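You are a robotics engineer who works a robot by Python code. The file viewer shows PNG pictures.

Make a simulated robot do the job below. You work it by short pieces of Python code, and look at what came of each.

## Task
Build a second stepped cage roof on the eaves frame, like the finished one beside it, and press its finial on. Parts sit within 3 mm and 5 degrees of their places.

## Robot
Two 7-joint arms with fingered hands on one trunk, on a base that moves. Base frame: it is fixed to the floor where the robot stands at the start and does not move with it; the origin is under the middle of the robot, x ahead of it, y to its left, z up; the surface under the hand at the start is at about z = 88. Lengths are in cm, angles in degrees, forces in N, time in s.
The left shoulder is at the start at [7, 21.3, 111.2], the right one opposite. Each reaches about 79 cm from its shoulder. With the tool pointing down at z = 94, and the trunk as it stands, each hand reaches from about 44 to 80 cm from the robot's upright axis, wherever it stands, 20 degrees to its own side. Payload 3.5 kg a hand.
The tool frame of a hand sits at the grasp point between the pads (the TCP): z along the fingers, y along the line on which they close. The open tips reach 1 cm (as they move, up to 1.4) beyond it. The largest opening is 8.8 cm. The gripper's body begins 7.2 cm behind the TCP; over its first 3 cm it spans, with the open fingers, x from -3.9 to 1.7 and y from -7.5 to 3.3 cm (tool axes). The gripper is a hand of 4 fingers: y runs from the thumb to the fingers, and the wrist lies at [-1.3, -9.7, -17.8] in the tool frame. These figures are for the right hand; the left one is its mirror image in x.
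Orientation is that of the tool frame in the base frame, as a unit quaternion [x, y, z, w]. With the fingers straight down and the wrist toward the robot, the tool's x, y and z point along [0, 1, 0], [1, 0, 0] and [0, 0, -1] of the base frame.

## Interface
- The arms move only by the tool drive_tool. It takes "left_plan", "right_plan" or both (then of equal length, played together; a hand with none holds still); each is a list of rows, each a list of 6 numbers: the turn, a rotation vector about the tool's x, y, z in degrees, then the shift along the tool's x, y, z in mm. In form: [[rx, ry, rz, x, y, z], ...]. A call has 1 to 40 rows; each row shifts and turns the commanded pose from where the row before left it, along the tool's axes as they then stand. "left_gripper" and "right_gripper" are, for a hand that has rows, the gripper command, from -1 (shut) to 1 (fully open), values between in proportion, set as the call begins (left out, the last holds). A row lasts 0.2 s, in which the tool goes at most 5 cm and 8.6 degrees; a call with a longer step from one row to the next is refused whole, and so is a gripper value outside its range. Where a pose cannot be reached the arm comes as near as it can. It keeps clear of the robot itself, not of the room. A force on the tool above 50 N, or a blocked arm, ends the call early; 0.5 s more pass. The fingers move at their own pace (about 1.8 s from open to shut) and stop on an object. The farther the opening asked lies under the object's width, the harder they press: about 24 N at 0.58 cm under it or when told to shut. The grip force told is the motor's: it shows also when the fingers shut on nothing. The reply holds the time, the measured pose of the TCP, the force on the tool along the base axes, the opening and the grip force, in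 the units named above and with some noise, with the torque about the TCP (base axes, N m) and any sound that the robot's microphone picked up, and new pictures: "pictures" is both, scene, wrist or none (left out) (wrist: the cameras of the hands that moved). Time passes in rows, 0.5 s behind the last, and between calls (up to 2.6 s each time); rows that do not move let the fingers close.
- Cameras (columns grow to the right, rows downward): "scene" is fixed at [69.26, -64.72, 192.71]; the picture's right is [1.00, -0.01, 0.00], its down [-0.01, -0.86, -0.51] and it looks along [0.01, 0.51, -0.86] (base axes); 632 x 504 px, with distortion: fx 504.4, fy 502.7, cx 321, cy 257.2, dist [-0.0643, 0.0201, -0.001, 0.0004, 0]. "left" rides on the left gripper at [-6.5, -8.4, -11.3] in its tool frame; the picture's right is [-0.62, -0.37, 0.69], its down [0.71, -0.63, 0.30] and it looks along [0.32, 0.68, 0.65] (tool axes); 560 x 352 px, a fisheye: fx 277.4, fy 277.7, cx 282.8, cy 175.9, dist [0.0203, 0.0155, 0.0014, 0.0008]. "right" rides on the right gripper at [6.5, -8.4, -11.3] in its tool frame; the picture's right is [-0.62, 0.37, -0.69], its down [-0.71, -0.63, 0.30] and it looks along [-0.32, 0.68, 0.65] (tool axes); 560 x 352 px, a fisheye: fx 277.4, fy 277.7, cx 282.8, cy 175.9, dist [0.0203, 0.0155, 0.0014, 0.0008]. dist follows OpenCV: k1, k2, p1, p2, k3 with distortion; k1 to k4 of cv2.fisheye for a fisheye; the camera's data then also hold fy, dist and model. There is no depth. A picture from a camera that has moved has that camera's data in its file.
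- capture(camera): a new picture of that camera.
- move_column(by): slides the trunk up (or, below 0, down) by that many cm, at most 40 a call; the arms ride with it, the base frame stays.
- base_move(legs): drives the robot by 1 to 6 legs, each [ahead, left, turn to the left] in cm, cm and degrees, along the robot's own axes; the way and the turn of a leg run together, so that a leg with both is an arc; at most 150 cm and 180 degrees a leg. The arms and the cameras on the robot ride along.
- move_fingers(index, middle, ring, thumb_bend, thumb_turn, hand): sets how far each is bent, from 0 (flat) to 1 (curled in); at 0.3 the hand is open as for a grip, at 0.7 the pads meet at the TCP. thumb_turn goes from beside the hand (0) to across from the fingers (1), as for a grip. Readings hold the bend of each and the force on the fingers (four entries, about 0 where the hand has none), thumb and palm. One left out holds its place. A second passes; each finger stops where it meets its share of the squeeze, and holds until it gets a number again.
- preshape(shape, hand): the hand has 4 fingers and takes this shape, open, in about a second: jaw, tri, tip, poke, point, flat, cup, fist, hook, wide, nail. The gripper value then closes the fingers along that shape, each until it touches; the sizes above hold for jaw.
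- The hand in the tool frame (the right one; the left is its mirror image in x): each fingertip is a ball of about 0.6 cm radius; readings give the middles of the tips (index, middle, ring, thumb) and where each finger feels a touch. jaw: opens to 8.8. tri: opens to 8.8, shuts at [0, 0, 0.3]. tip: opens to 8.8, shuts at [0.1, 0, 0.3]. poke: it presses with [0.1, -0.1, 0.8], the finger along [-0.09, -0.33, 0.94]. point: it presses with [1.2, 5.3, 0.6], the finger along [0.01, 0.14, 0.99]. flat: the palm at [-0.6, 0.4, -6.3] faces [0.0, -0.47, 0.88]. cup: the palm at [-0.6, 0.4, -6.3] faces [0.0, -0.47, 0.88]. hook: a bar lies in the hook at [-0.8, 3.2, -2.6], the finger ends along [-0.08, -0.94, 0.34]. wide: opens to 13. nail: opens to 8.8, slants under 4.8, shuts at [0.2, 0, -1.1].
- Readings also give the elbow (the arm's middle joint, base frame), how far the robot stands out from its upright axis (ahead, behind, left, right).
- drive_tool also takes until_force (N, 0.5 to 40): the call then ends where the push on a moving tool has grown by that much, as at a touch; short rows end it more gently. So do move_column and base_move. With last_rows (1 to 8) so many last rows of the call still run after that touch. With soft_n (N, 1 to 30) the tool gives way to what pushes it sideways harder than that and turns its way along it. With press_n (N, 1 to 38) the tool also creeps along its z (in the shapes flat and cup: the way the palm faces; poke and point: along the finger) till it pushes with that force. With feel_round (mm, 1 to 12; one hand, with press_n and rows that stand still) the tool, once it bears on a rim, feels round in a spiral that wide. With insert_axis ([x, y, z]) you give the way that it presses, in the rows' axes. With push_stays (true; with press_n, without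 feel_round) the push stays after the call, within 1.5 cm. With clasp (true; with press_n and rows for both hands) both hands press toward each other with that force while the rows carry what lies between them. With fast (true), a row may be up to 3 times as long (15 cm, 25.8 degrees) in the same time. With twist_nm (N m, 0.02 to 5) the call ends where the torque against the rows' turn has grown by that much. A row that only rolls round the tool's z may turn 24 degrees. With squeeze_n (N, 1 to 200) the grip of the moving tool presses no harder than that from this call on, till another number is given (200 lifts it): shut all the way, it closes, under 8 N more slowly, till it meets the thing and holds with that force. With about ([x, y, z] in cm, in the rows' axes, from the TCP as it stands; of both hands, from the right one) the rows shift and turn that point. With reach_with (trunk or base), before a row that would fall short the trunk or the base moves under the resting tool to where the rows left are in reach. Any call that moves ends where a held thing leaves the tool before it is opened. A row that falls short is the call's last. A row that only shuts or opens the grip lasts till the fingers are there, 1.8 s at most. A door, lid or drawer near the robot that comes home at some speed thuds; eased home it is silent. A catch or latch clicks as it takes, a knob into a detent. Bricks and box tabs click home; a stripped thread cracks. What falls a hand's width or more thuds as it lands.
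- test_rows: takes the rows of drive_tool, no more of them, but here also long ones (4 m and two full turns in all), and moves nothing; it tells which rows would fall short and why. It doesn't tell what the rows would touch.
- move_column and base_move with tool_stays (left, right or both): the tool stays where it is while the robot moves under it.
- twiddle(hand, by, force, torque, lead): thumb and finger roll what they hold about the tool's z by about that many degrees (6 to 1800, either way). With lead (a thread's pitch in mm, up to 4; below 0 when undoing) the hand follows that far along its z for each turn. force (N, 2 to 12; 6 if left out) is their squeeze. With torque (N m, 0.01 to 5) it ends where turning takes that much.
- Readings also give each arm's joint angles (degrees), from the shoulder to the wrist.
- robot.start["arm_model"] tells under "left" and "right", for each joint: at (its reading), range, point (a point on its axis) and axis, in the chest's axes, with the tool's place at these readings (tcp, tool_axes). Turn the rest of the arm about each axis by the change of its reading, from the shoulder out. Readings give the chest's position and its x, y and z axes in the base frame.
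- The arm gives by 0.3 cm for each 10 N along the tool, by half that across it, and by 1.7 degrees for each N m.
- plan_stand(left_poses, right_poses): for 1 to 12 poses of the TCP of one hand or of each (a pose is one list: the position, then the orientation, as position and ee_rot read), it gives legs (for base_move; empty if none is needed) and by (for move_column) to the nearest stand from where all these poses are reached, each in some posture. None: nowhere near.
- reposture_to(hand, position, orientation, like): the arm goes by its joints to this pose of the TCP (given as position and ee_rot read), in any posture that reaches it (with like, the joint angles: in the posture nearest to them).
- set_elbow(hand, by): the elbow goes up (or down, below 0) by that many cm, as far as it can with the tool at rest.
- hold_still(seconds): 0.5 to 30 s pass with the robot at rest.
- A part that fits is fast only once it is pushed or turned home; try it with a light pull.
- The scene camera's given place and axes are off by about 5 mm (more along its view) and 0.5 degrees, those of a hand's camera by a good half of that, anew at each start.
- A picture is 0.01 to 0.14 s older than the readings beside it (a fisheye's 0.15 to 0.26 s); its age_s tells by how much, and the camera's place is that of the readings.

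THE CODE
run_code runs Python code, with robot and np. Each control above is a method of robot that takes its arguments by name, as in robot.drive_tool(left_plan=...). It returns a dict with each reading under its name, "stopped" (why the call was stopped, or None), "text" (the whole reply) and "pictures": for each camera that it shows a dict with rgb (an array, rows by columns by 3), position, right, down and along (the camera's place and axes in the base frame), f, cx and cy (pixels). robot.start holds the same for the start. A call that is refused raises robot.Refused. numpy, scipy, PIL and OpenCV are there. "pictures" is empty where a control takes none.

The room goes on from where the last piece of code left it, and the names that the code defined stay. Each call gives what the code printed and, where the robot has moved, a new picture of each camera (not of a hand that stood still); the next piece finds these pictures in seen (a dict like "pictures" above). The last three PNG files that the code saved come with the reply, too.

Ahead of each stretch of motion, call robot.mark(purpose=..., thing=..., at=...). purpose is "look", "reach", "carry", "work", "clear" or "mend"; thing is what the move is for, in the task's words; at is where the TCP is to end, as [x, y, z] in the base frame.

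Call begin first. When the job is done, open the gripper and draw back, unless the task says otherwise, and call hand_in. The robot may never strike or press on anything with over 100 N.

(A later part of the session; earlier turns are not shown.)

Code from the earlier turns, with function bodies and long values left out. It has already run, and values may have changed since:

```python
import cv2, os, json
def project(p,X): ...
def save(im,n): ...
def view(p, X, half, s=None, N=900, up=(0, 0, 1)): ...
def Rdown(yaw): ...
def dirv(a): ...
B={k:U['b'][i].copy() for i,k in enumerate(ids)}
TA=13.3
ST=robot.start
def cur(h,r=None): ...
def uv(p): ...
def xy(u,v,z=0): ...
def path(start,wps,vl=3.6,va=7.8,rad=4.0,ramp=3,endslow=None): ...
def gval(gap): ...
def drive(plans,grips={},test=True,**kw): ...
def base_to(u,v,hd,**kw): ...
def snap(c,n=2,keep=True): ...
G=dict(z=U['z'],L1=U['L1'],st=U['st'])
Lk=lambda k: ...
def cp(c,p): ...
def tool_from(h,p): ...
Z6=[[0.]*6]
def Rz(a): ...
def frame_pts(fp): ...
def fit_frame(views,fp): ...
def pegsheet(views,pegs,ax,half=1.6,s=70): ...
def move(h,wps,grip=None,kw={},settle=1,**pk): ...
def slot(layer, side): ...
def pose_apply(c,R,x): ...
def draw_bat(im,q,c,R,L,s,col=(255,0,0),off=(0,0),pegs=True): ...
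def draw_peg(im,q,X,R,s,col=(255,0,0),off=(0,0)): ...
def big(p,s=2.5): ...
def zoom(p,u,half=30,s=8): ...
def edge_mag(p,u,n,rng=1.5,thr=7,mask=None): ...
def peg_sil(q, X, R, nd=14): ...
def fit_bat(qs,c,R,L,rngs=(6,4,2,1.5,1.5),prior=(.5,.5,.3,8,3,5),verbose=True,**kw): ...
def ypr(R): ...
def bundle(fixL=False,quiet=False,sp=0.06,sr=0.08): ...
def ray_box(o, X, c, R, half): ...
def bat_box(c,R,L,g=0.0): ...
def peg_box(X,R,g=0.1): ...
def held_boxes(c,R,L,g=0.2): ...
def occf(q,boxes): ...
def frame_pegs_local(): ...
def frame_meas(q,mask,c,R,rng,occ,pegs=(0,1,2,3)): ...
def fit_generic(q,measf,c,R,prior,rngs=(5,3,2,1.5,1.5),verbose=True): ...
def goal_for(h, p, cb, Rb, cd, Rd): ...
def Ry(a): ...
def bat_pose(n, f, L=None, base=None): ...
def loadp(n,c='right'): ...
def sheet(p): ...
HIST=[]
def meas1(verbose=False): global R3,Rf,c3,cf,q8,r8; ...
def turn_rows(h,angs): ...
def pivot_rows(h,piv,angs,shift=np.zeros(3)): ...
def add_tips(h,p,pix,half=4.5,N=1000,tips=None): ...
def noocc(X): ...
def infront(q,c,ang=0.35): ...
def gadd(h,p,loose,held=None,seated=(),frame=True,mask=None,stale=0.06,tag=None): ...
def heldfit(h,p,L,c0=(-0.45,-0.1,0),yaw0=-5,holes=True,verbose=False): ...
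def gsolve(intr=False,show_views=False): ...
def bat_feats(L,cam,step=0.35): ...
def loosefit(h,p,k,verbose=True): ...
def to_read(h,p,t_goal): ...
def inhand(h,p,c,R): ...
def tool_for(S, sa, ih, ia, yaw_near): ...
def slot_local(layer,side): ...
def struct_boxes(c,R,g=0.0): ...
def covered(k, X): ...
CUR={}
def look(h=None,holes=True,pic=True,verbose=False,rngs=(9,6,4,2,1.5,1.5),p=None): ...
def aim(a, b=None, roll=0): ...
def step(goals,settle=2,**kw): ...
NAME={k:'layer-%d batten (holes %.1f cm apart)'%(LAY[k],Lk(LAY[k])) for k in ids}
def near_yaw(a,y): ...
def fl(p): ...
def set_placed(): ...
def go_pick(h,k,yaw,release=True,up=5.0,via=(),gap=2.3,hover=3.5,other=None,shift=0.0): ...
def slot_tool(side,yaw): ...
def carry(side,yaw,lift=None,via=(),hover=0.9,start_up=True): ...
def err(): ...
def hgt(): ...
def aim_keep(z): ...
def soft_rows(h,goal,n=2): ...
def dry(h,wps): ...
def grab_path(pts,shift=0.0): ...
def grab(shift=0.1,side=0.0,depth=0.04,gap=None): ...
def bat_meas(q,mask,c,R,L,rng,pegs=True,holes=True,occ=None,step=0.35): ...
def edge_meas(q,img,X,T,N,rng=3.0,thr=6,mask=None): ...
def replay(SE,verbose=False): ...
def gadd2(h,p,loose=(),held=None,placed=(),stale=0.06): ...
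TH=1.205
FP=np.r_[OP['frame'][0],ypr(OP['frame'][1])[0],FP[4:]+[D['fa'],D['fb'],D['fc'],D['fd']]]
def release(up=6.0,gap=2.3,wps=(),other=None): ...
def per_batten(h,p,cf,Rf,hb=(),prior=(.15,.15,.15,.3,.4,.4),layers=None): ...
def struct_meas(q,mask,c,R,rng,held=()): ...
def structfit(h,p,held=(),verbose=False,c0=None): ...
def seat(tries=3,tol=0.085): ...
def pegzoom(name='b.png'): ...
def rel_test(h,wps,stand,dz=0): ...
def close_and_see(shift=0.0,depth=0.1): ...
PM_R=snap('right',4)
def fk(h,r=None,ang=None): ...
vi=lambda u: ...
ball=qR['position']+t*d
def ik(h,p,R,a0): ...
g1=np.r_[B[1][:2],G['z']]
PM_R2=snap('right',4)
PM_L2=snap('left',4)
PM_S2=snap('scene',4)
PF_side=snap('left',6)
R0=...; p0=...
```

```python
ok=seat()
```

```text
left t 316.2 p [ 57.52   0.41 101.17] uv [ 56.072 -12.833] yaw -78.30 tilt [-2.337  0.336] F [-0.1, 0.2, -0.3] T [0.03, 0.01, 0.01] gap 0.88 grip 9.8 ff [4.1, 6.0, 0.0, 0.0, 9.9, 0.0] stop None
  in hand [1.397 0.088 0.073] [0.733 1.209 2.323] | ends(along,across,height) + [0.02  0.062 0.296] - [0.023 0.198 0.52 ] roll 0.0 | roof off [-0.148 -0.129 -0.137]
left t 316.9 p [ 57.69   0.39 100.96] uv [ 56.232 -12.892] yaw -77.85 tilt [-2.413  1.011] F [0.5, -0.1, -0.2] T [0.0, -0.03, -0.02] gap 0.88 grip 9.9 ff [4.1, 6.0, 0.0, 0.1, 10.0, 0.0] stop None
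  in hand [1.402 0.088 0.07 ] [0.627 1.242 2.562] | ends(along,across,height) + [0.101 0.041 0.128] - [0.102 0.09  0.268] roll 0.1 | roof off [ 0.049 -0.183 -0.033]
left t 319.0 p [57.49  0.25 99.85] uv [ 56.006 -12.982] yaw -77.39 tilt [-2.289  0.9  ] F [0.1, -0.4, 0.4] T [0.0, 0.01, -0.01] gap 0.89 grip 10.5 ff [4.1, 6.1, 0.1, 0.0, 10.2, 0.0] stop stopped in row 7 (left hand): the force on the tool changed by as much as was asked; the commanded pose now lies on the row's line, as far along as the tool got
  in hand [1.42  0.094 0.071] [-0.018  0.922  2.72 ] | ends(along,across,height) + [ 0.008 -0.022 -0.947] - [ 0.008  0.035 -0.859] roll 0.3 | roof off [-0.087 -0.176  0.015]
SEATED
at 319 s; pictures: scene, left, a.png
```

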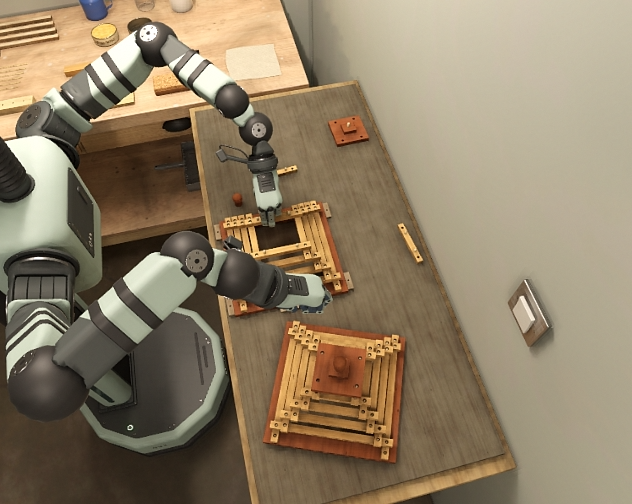

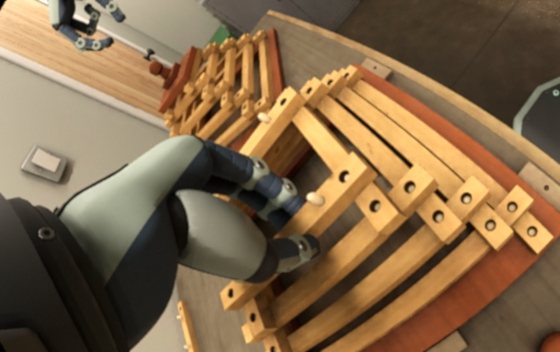

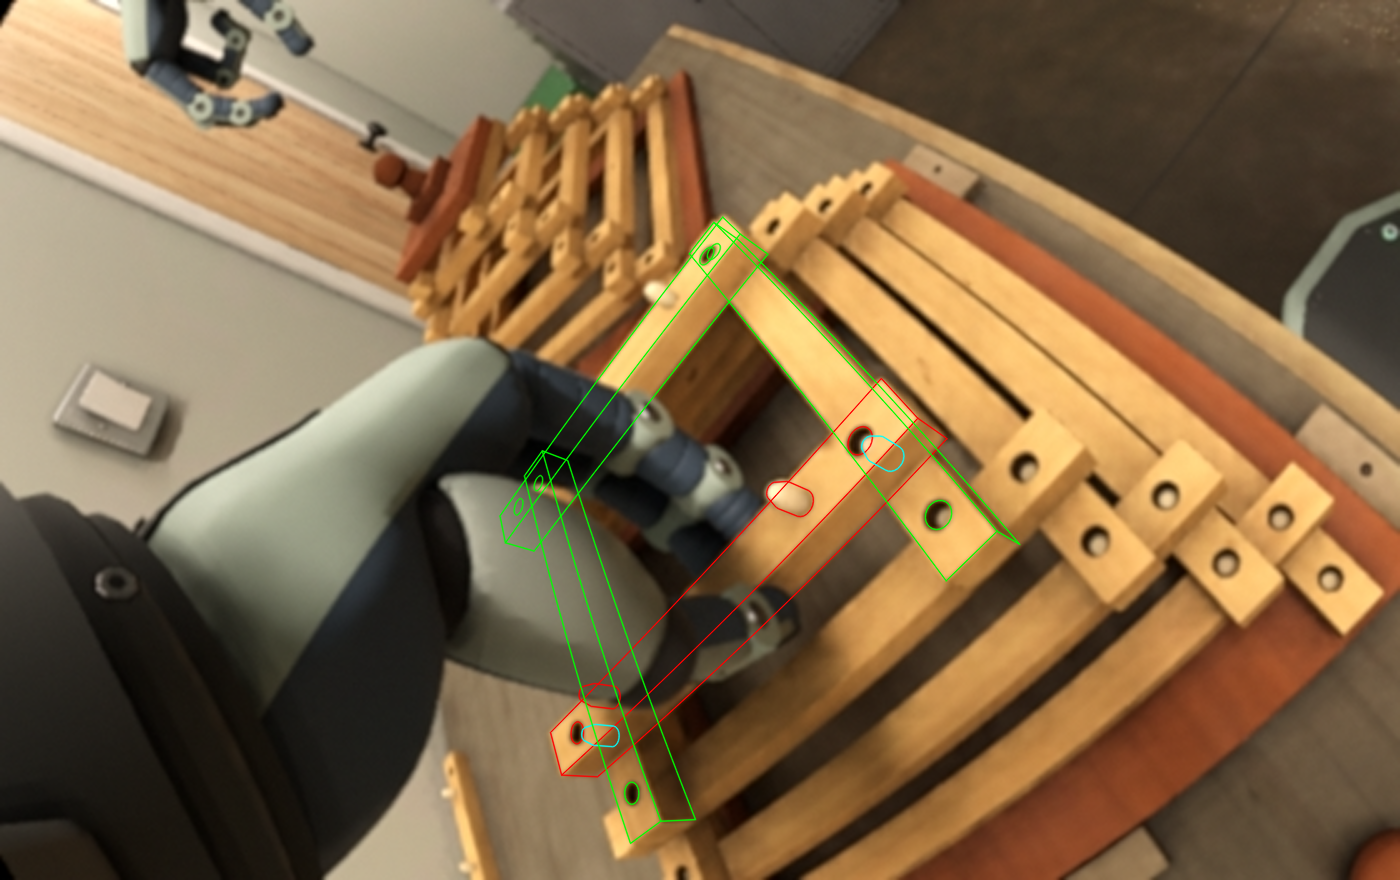

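```python
set_placed()
go_pick('left',6,-72,release=True,up=5.0,shift=-2.1,via=[(xy(58,-2,105),Rdown(-74))])
```

```text
left t 320.5 p [57.48  0.23 99.81] uv [ 55.991 -12.999] yaw -77.39 tilt [-2.289  0.9  ] F [-0.3, -0.2, -0.2] T [0.02, 0.04, 0.0] gap 2.21 grip 0.0 ff [0.0, 0.0, 0.0, 0.1, 0.0, 0.0] stop None
left t 324.2 p [56.01 20.87 93.45] uv [59.309  7.425] yaw -71.47 tilt [-0.321 -0.168] F [0.0, -0.1, 0.9] T [0.04, 0.0, 0.02] gap 2.21 grip 0.0 ff [0.1, 0.1, 0.0, 0.0, 0.1, 0.0] stop None
loose 6 [58.265 21.402 90.322] [18.534  0.021 -0.043] was [58.099 21.519 18.521]
at 324 s; pictures: scene, left, a.png
```

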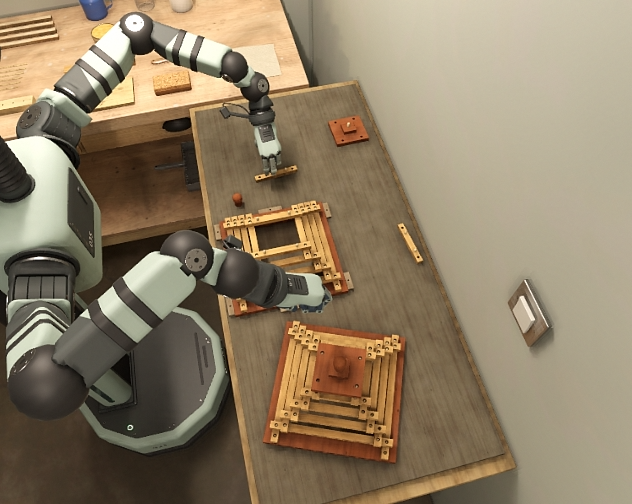

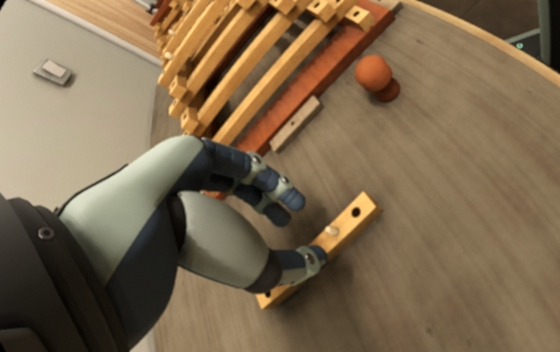

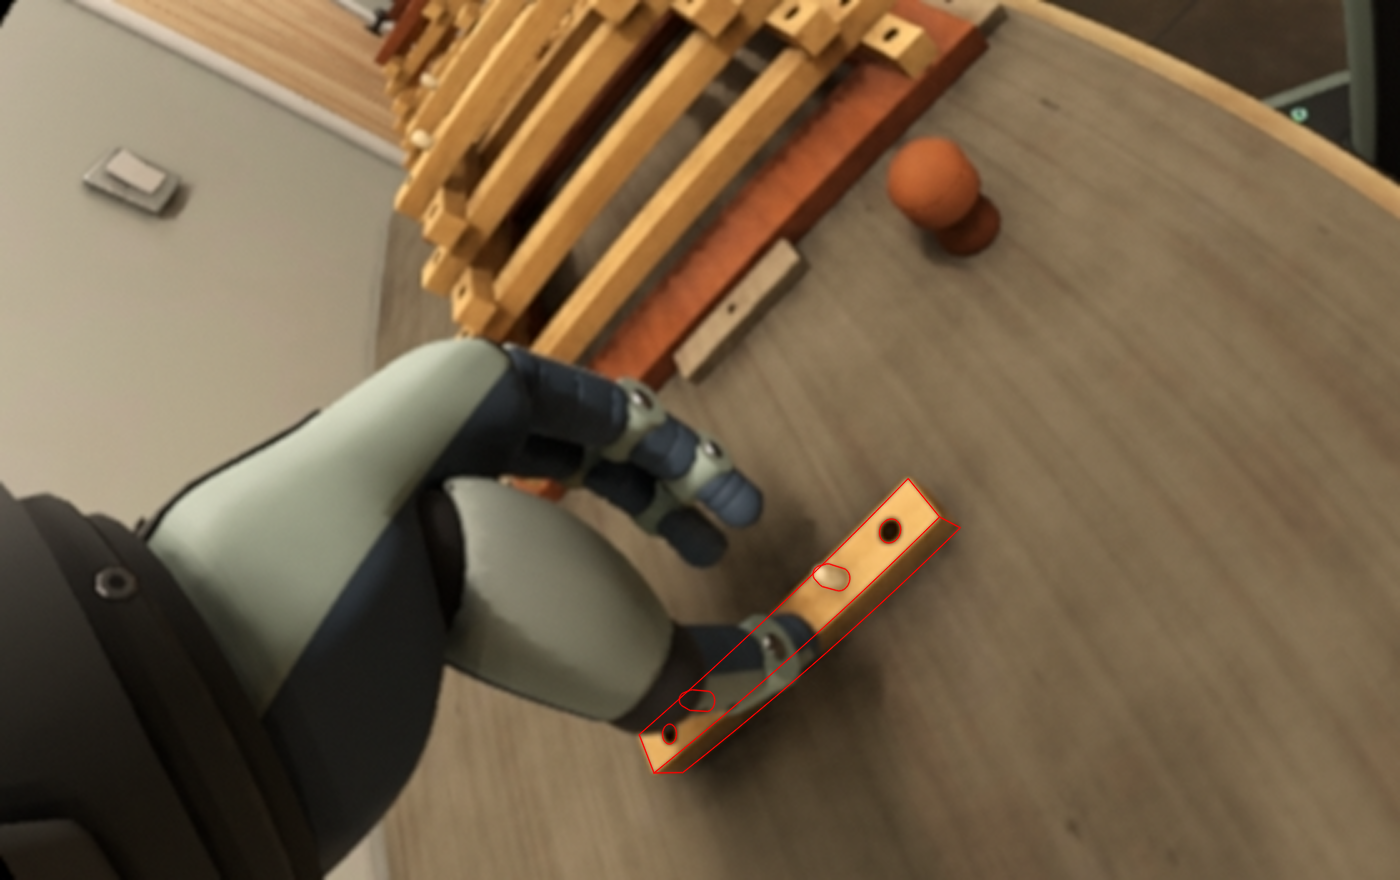

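```python
PFin1=snap('left',4)
if grab(shift=-1.9,depth=0.0):
    PFin2=snap('left',4)
    carry(-1,13,lift=13,via=[(xy(57,-6,106.5),Rdown(-25))]); pegzoom()
```

```text
left t 326.0 p [56.44 20.72 90.35] uv [59.693  7.18 ] yaw -71.24 tilt [ 0.132 -0.094] F [1.0, -0.3, 0.7] T [-0.02, 0.01, 0.01] gap 2.21 grip 0.0 ff [0.1, 0.0, 0.1, 0.0, 0.0, 0.0] stop None
left t 327.3 p [56.45 20.73 90.38] uv [59.705  7.188] yaw -71.24 tilt [ 0.019 -0.113] F [-0.2, -0.3, -0.4] T [0.02, -0.02, -0.02] gap 0.81 grip 10.2 ff [4.6, 6.3, 0.0, 0.0, 10.8, 0.1] stop None
  in hand [ 1.782 -0.089  0.17 ] [0.298 0.291 1.651] [[-0.7, 1.04, 0.24], [0.68, 1.05, 0.34], [2.05, -0.63, -4.88], [0.02, -1.19, 0.3]]
left t 332.3 p [ 56.88  -6.21 102.96] uv [ 53.926 -19.129] yaw 12.33 tilt [-1.931  0.525] F [-0.2, -0.3, 0.6] T [-0.02, 0.0, 0.0] gap 0.81 grip 10.1 ff [5.0, 5.8, 0.1, 0.1, 10.8, 0.0] stop None
  in hand [ 1.819 -0.077  0.208] [1.798 1.397 1.147] | ends(along,across,height) + [-0.063  0.036  0.934] - [-0.059 -0.195  1.087] roll -0.6 | roof off [-0.157  0.104 -0.174]
at 332 s; pictures: scene, left, a.png, b.png
```

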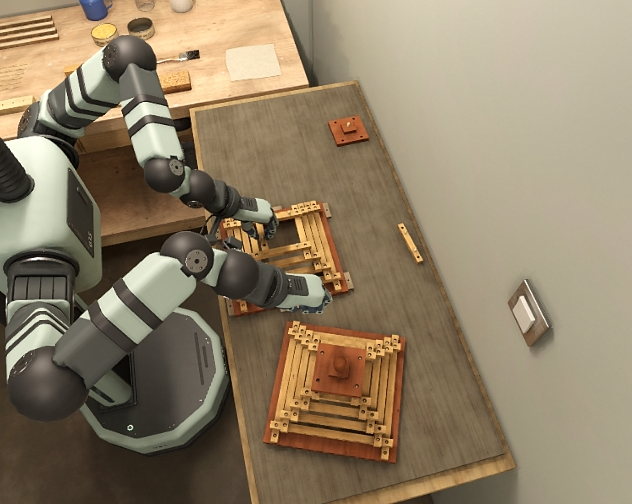

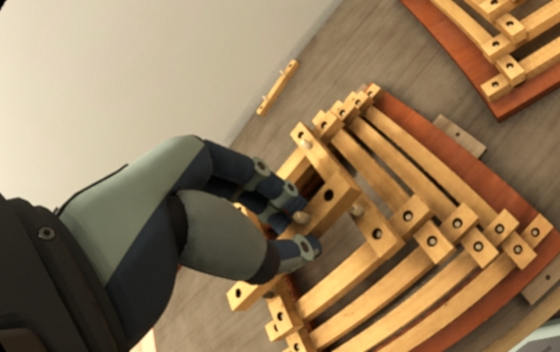

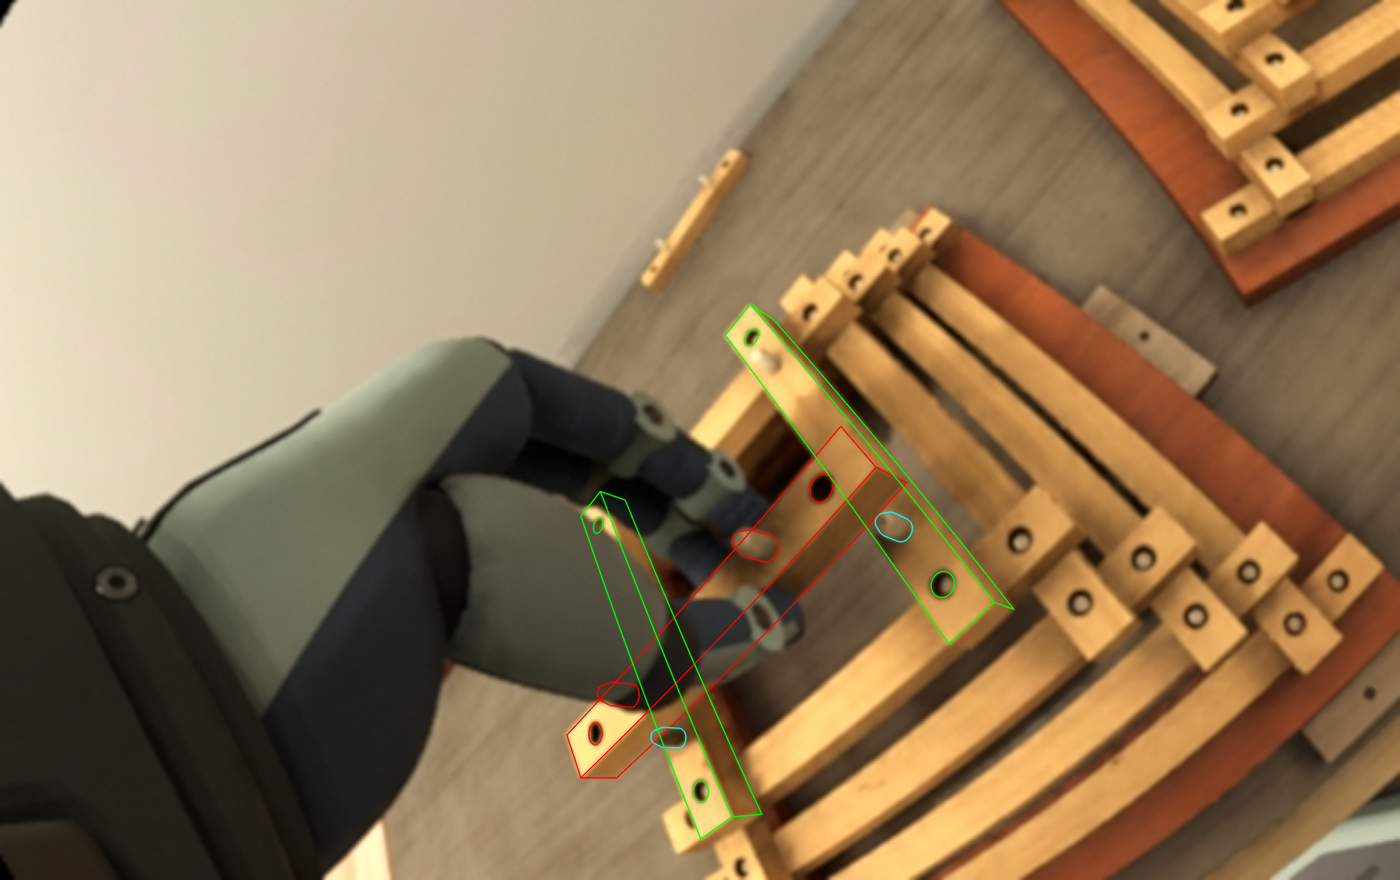

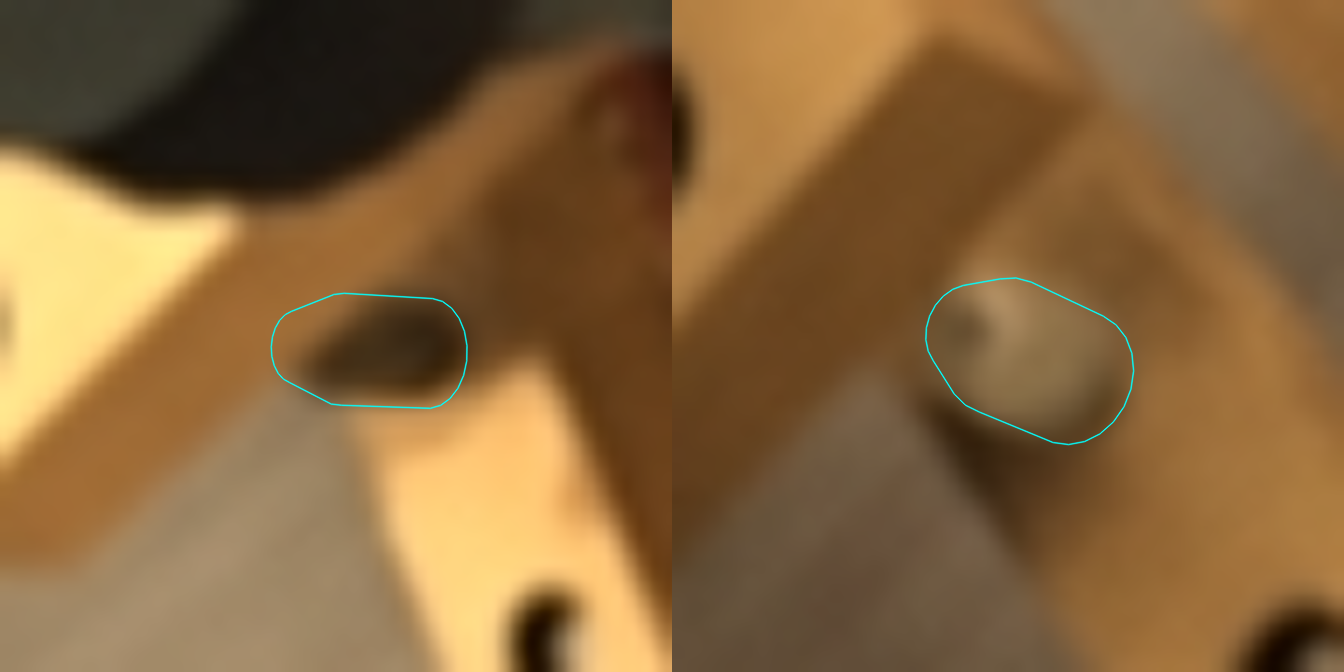

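```python
ok=seat()
g16=np.r_[B[16][:2],G['z']]; gcap=xy(84.3,17.6,91.5); top=FP[:3]+[0,0,10*TH+1.2]; gfin=xy(50.3,0.7,91.6)
S9=slot(9,1)[0]
def T2(h,w,st):
    t=rel_test(h,w,st); return 'ok' if t.startswith('every') else t[:170]
for st in [(17,-4,TA),(17,-10,TA),(18.5,-8,TA),(17,0,TA-8),(16,-12,TA)]:
    print(st)
    print('  16 ',T2('right',[(g16+[0,0,9]-3*dirv(TA),Rdown(19)),(g16,Rdown(19))],st))
    print('  s9 ',T2('right',[(S9+[0,0,6],Rdown(13)),(S9,Rdown(13))],st))
    print('  cap',T2('left',[(gcap+[0,0,9],Rdown(13)),(gcap,Rdown(13)),(gcap+[0,0,12]-8*dirv(TA),Rdown(0)),(top+[0,0,6],Rdown(-77)),(top,Rdown(-77)),(gfin+[0,0,12],Rdown(-77)),(gfin,Rdown(-77))],st))
```

```text
left t 333.3 p [ 56.76  -6.26 102.23] uv [ 53.798 -19.15 ] yaw 11.27 tilt [-1.87   0.793] F [-0.1, -0.6, 0.3] T [-0.01, -0.04, 0.0] gap 0.81 grip 9.7 ff [5.0, 5.8, 0.1, 0.1, 10.8, 0.0] stop None
  in hand [ 1.807 -0.087  0.193] [1.606 1.606 1.694] | ends(along,across,height) + [ 0.098 -0.005  0.163] - [ 0.1   -0.052  0.334] roll 0.0 | roof off [-0.195  0.033 -0.076]
left t 335.1 p [ 56.76  -6.29 101.11] uv [ 53.791 -19.179] yaw 10.86 tilt [-1.778  0.726] F [0.3, 1.2, 0.5] T [-0.02, -0.03, 0.01] gap 0.82 grip 9.5 ff [5.1, 6.1, 0.0, 0.0, 10.9, 0.0] stop stopped in row 7 (left hand): the force on the tool changed by as much as was asked; the commanded pose now lies on the row's line, as far along as the tool got
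  in hand [ 1.804 -0.086  0.169] [1.671 0.828 2.559] | ends(along,across,height) + [ 0.019  0.027 -0.904] - [ 0.019  0.029 -0.883] roll 0.8 | roof off [-0.082  0.063 -0.081]
SEATED
(17, -4, 13.3)
  16  ok
  s9  right hand would fall short: row 1, 2 (row 1: the arm would meet the other arm; short by 3.7 cm and 0.0 degrees; the last pose is in reach with the trunk moved by -20.0 c
  cap ok
(17, -10, 13.3)
  16  ok
  s9  right hand would fall short: row 1, 2 (row 1: the arm would meet the other arm; short by 9.7 cm and 0.0 degrees; the last pose is in reach with the trunk moved by -20.0 c
  cap ok
(18.5, -8, 13.3)
  16  ok
  s9  right hand would fall short: row 1, 2 (row 1: the arm would meet the other arm; short by 8.1 cm and 0.0 degrees; the last pose is in reach with the trunk moved by -20.0 c
  cap ok
(17, 0, 5.300000000000001)
  16  right hand would fall short: row 2 (row 2: the arm would meet the other arm; short by 2.1 cm and 0.0 degrees; the last pose is in reach with the trunk moved by -5.0 cm; w
  s9  right hand would fall short: row 1, 2 (row 1: the arm would meet the other arm; short by 4.8 cm and 2.0 degrees; the last pose is in reach with the trunk moved by -20.0 c
  cap ok
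(16, -12, 13.3)
  16  right hand would fall short: row 2 (row 2: the arm would meet the other arm; short by 0.9 cm and 0.0 degrees; the last pose is in reach with the trunk moved by -5.0 cm; w
  s9  right hand would fall short: row 1, 2 (row 1: the arm would meet the other arm; short by 11.2 cm and 0.0 degrees; the last pose is in reach with the trunk moved by -20.0 
  cap ok
at 335 s; pictures: scene, left, a.png
```

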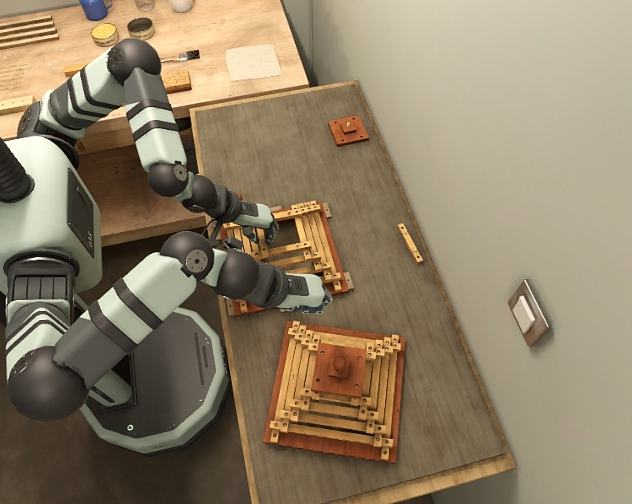

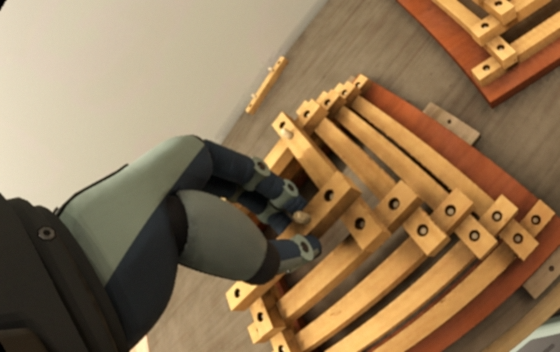

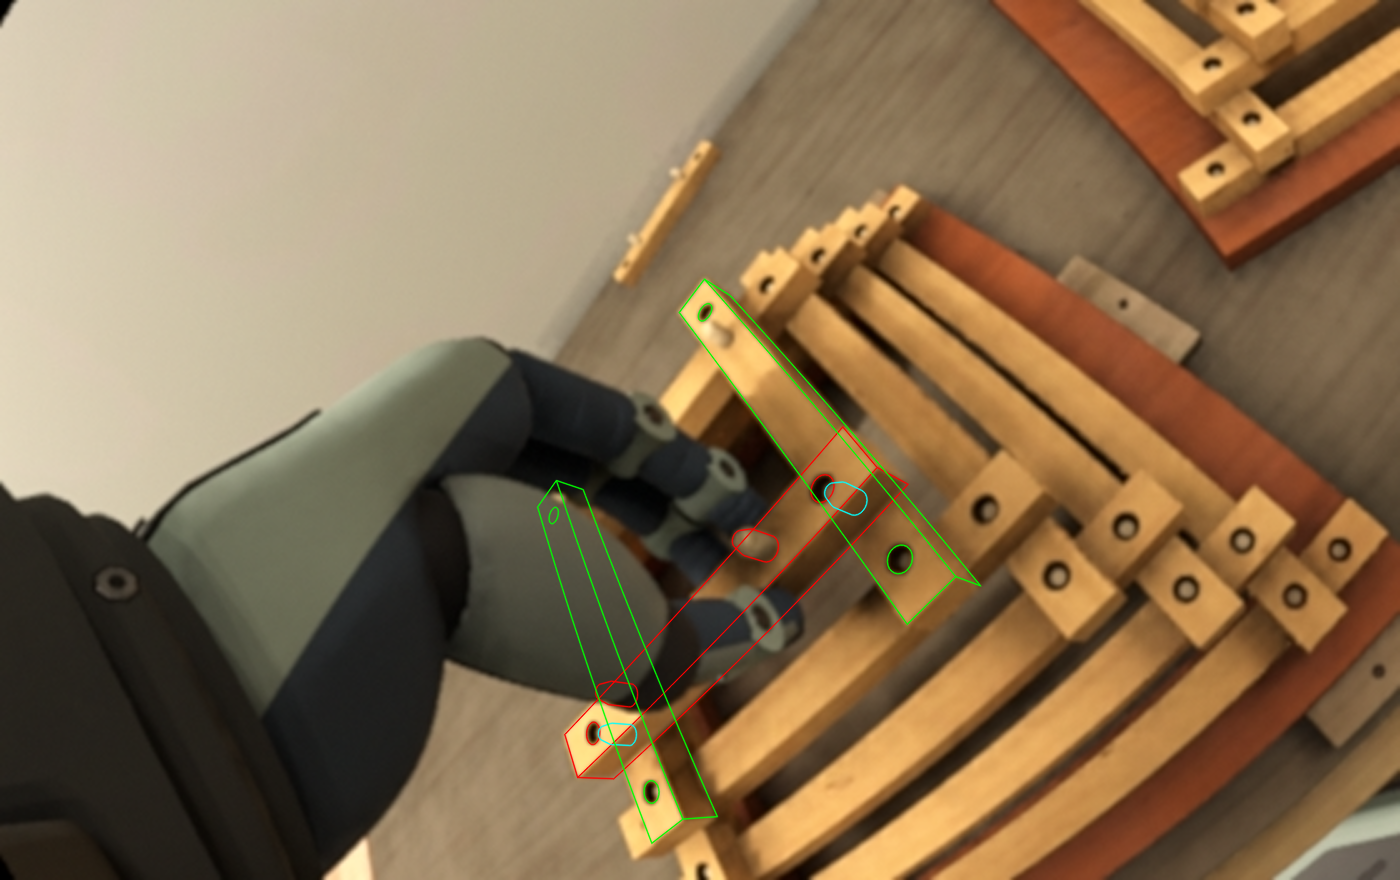

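```python
q=cp('left',PF_side); pr,Rr=cur('right')
# side view of the right hand in its own y-z plane (x=0.7, the index finger)
s=50; ys=np.arange(-8,8,1/s); zs=np.arange(-12,3,1/s); Y,Z=np.meshgrid(ys,zs)
out=[]
for pp in (PF_side,):
    W=pr+np.stack([0*Y.ravel()+0.7,Y.ravel(),Z.ravel()],1)@Rr.T
    u=project(cp('left',pp),W).astype(np.float32); im=cv2.remap(pp['rgb'],u[:,0].reshape(Y.shape),u[:,1].reshape(Y.shape),cv2.INTER_CUBIC)
    for y in range(-7,8): cv2.line(im,((y+8)*s,0),((y+8)*s,im.shape[0]),(255,255,0) if y else (255,0,0),1)
    for z in range(-11,3): cv2.line(im,(0,(z+12)*s),(im.shape[1],(z+12)*s),(0,255,255) if z else (255,0,0),1)
    for f in ST['right_fingertips']: cv2.circle(im,(int((f[1]+8)*s),int((f[2]+12)*s)),30,(255,0,255),1)
    out.append(im)
save(np.hstack(out),'b.png')
# top-down of the table's back edge by batten 16
def tdv(h,p,u0,u1,v0,v1,z,s=40):
    us=np.arange(u0,u1,1/s); vs=np.arange(v1,v0,-1/s); U,V=np.meshgrid(us,vs)
    W=U.reshape(-1,1)*dirv(TA)+V.reshape(-1,1)*dirv(TA+90)+[0,0,z]
    u=project(cp(h,p),W).astype(np.float32); im=cv2.remap(p['rgb'],u[:,0].reshape(U.shape),u[:,1].reshape(U.shape),cv2.INTER_CUBIC)
    for a in range(int(np.ceil(u0)),int(u1)+1):
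        cv2.line(im,(int((a-u0)*s),0),(int((a-u0)*s),25),(255,255,0),1); cv2.putText(im,str(a),(int((a-u0)*s)-8,40),0,0.4,(255,255,0))
    for a in range(int(np.ceil(v0)),int(v1)+1):
        cv2.line(im,(0,int((v1-a)*s)),(15,int((v1-a)*s)),(255,255,0),1); cv2.putText(im,str(a),(18,int((v1-a)*s)+4),0,0.4,(255,255,0))
    return im
save(np.hstack([tdv('right',PM_R2,85,98,-32,-12,89.1),tdv('scene',PM_S2,85,98,-32,-12,89.1),tdv('left',CUR['p'],85,98,-32,-12,89.1)]),'c.png')
```

```text
at 335 s; pictures: b.png, c.png
```

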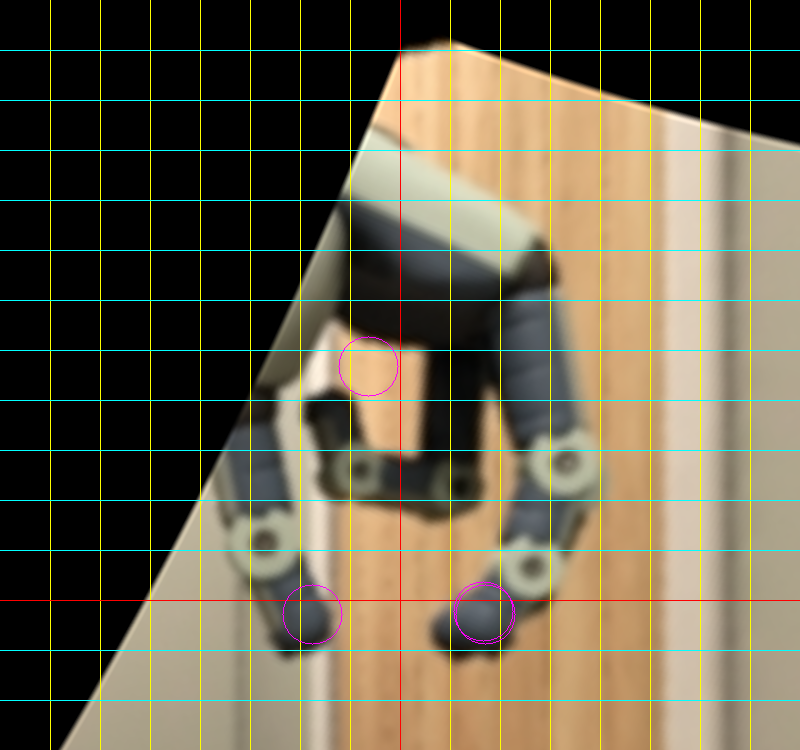

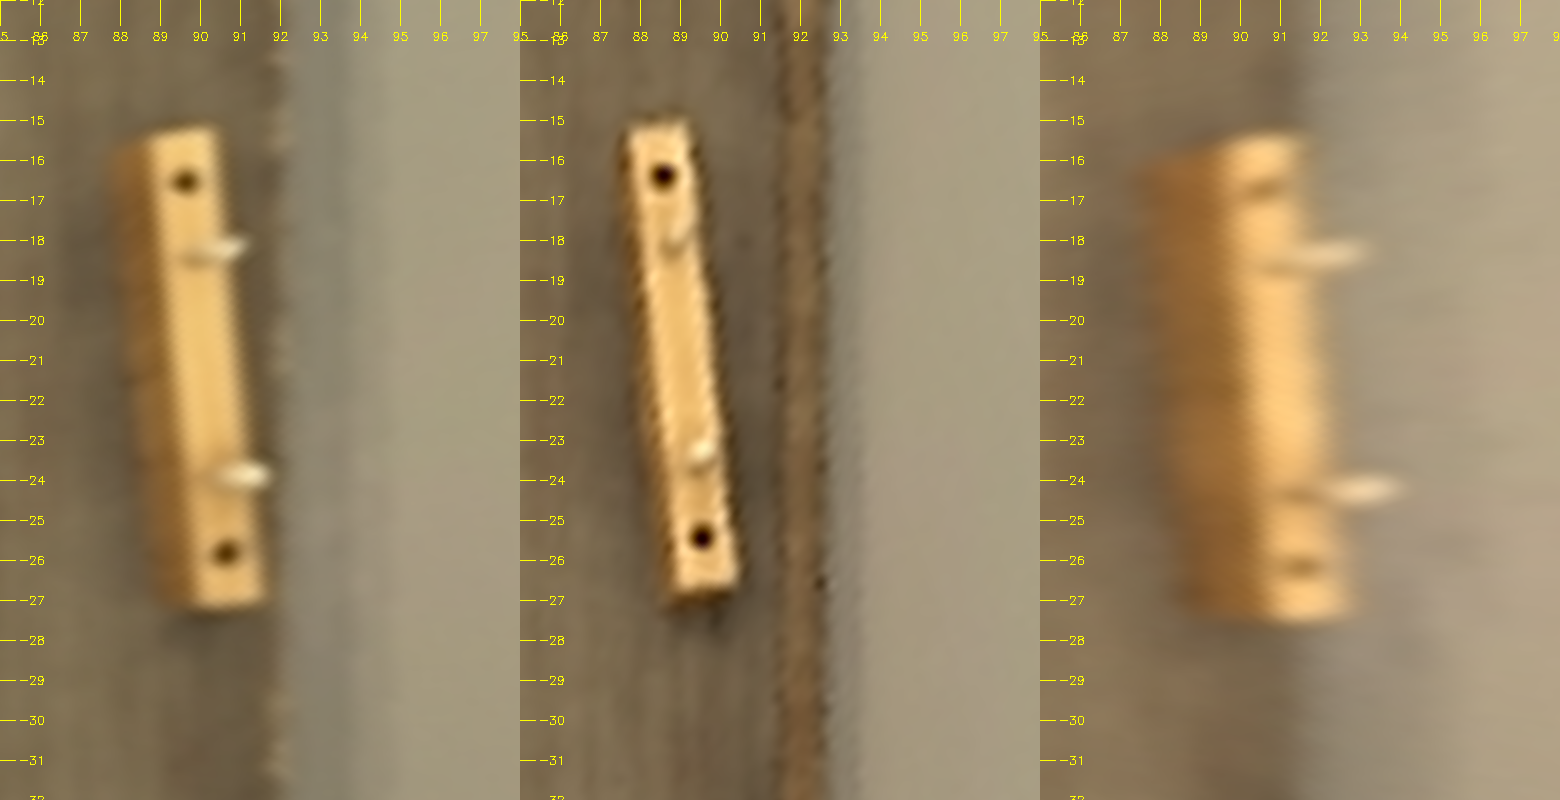

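```python
PW_R=snap('right',4)
def wallv(h,p,u0,s=45):
    vs=np.arange(-48,-62,-1/s); zs=np.arange(126,112,-1/s); V,Z=np.meshgrid(vs,zs)
    W=u0*dirv(TA)+V.reshape(-1,1)*dirv(TA+90)+Z.reshape(-1,1)*np.array([0,0,1.])
    u=project(cp(h,p),W).astype(np.float32); im=cv2.remap(p['rgb'],u[:,0].reshape(V.shape),u[:,1].reshape(V.shape),cv2.INTER_CUBIC)
    for a in range(0,15):
        cv2.line(im,(a*s,0),(a*s,12),(255,255,0),1); cv2.line(im,(0,a*s),(12,a*s),(255,255,0),1)
    return im
vs_=[('right',PW_R),('right',PM_R),('left',PF_side),('left',PFin1),('scene',PM_S2),('left',PM_L2)]
ims=[wallv(h,p,93.3) for h,p in vs_]
save(np.vstack([np.hstack(ims[:3]),np.hstack(ims[3:])]),'b.png'); print(ims[0].shape)
for h,p in vs_: c=cp(h,p)['position']; print(h,uv(c),c[2])
```

```text
(630, 630, 3)
right [ 49.874 -37.171] 126.13231630021811
right [ 51.806 -55.928] 129.03836642906165
left [ 49.369 -13.907] 112.89039575789221
left [52.39  14.962] 104.84868374163446
scene [ 52.322 -79.799] 193.2492481465444
left [45.154 27.915] 121.07767877268651
at 335 s; pictures: b.png
```

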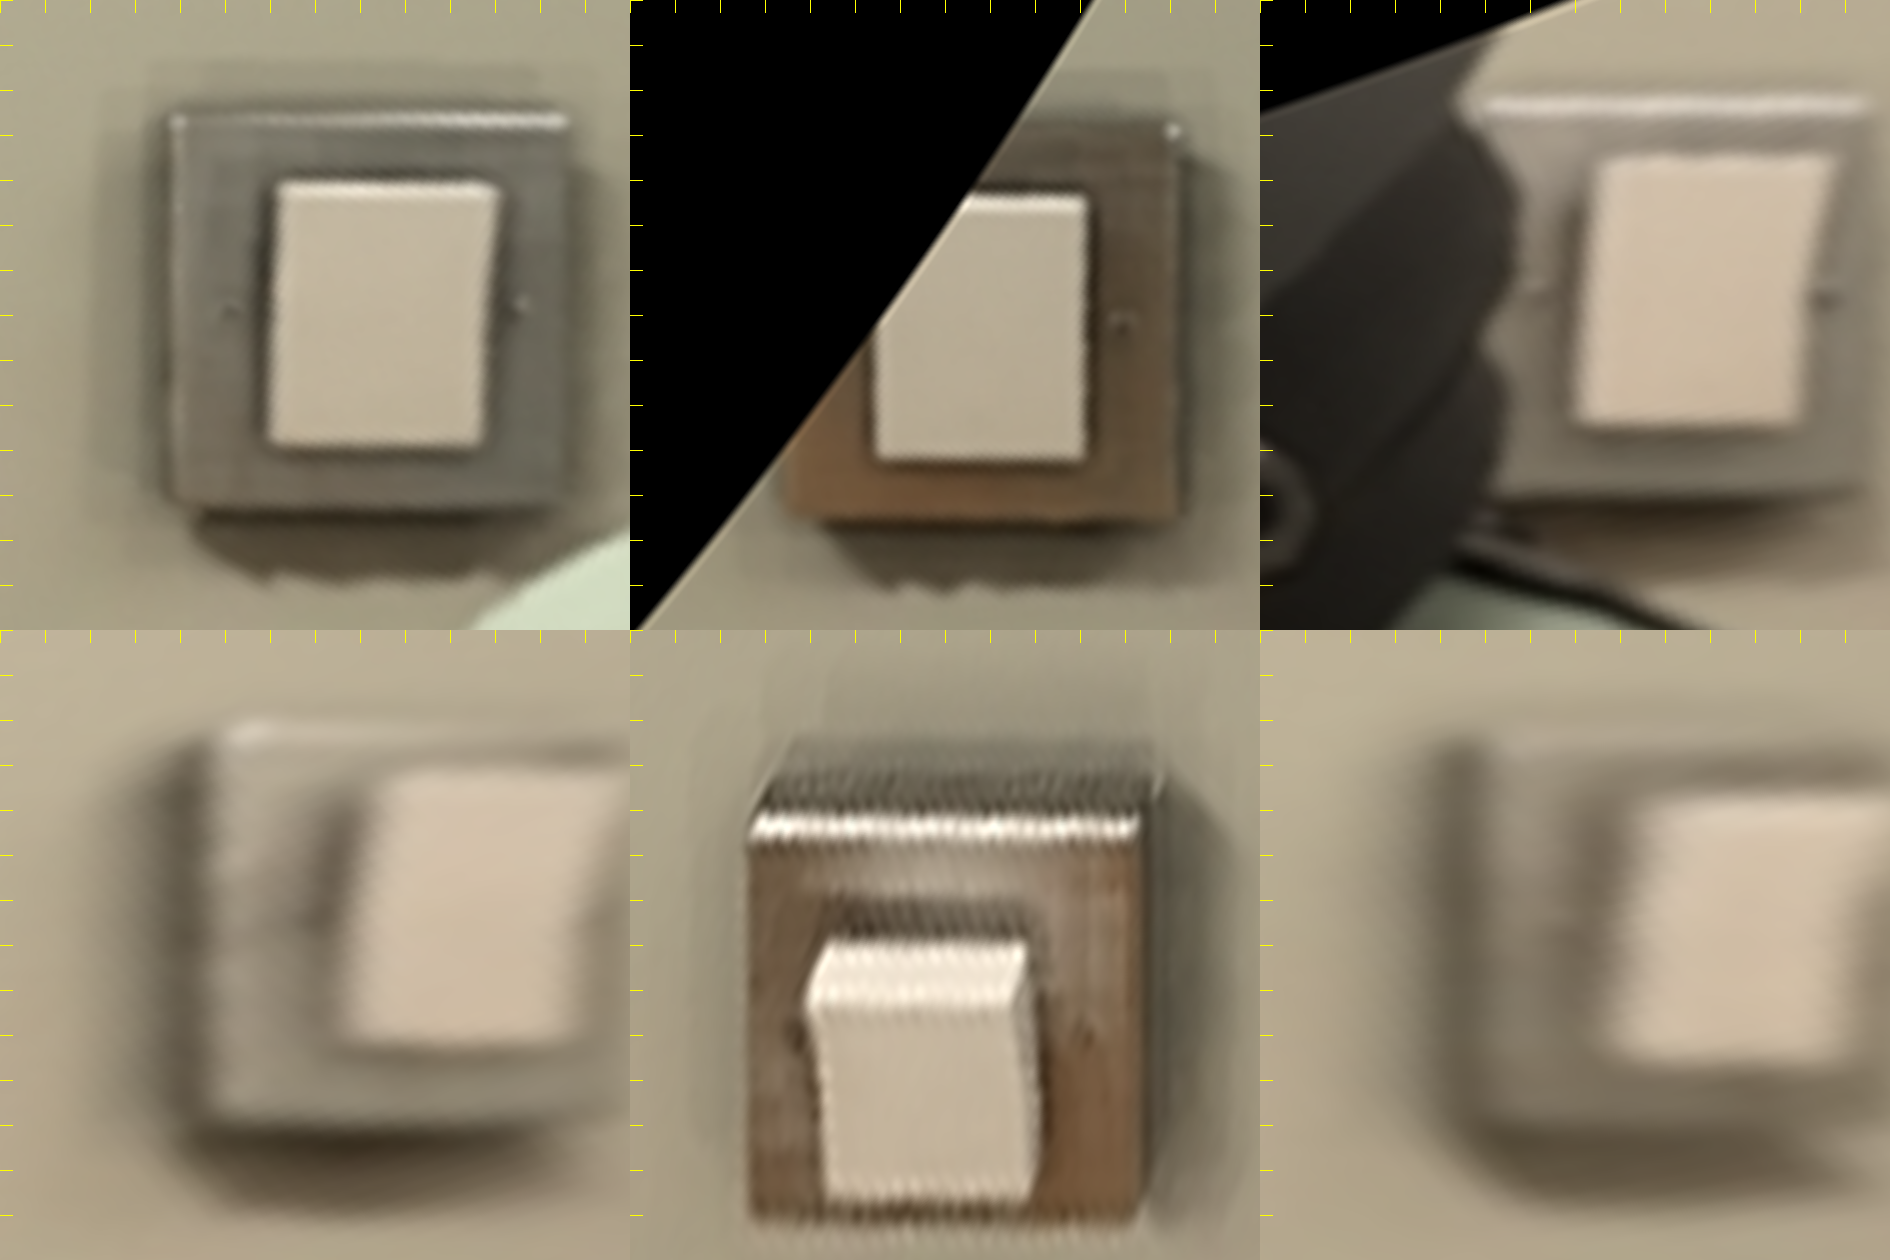

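```python
release(up=6,wps=[(xy(59,11,110),Rdown(13))])
for st in [(17,-5,TA),(17.5,-7,TA)]:
    print(st,'16',T2('right',[(g16+[0,0,9]-3*dirv(TA),Rdown(19)),(g16+1.9*dirv(109),Rdown(19))],st),'s9',T2('right',[(S9+[0,0,6],Rdown(13)),(S9+1.9*dirv(103),Rdown(13))],st))
```

```text
left t 336.5 p [ 56.76  -6.29 101.1 ] uv [ 53.791 -19.179] yaw 10.86 tilt [-1.69   0.653] F [-0.5, -0.2, 1.0] T [-0.04, 0.04, -0.02] gap 2.39 grip 0.0 ff [0.0, 0.0, 0.0, 0.0, 0.1, 0.1] stop None
left t 340.1 p [ 54.88  24.27 110.03] uv [58.991 10.994] yaw 12.75 tilt [-0.072 -0.09 ] F [0.3, 0.2, 0.1] T [-0.01, 0.02, 0.02] gap 2.43 grip 0.0 ff [0.0, 0.0, 0.1, 0.1, 0.0, 0.0] stop None
(17, -5, 13.3) 16 ok s9 ok
(17.5, -7, 13.3) 16 ok s9 ok
at 340 s; pictures: scene, left
```

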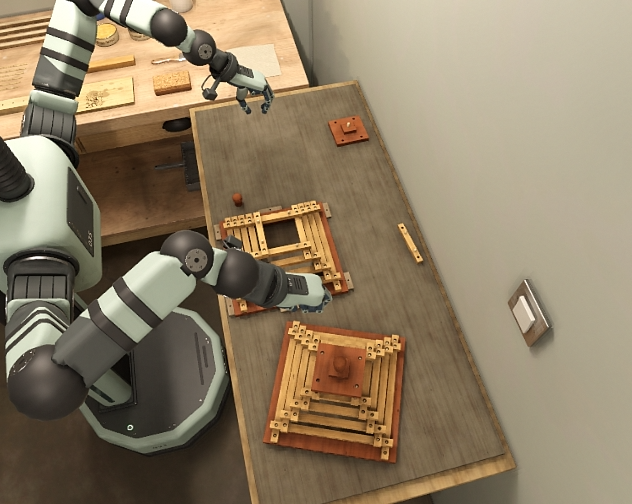

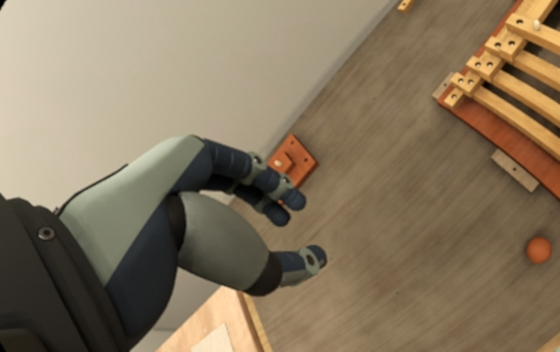

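```python
robot.mark(purpose='reach',thing=NAME[16],at=fl(g16))
base_to(17.3,-6,TA)
yw=near_yaw(B[16][2],19); g=g16+1.9*dirv(yw+90)-1.0*dirv(yw)
drive({'right':path(cur('right'),[(g+[0,0,10]-2*dirv(TA),Rdown(yw)),(g+[0,0,3.2],Rdown(yw))],rad=3.5,endslow=0.8)+Z6},{'right':gval(2.1)})
p=snap('right',keep=False); HIST.append(p); c,R=loosefit('right',p,16,False)
CUR.clear(); CUR.update(h='right',k=16,name=NAME[16],lp=p,lc=c,lR=R,yw=near_yaw(ypr(R)[0],19))
im=big(p); draw_bat(im,cp('right',p),c,R,Lk(9),2.5); save(im,'a.png'); print(uv(c),tool_from('right',p)[0],ST['right_fingertips'])
save(np.hstack([tdv('right',p,85,98,-32,-12,89.1),tdv('right',p,85,98,-32,-12,87.9)]),'c.png')
```

```text
leg [10.4  6.2 -0.2] base [18.43, -1.9, 13.2] [17.499 -6.089] None
right t 345.5 p [89.79  0.71 93.51] uv [ 87.545 -19.965] yaw 19.38 tilt [ 0.094 -0.066] F [0.8, -1.1, -0.5] T [0.0, 0.0, 0.0] gap 2.09 grip 0.1 ff [0.0, 0.0, 0.1, 0.1, 0.0, 0.1] stop None
loose 16 [91.288 -0.687 90.303] [-70.786  -0.089  -0.003] was [ 91.292  -0.723 -70.732]
[ 88.681 -21.669] [89.78   0.853 93.562] [[0.79, 1.71, 0.28], [-0.75, 1.63, 0.32], [-2.02, -0.5, -4.61], [-0.02, -1.7, 0.25]]
at 346 s; pictures: scene, right, left, a.png, c.png
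```

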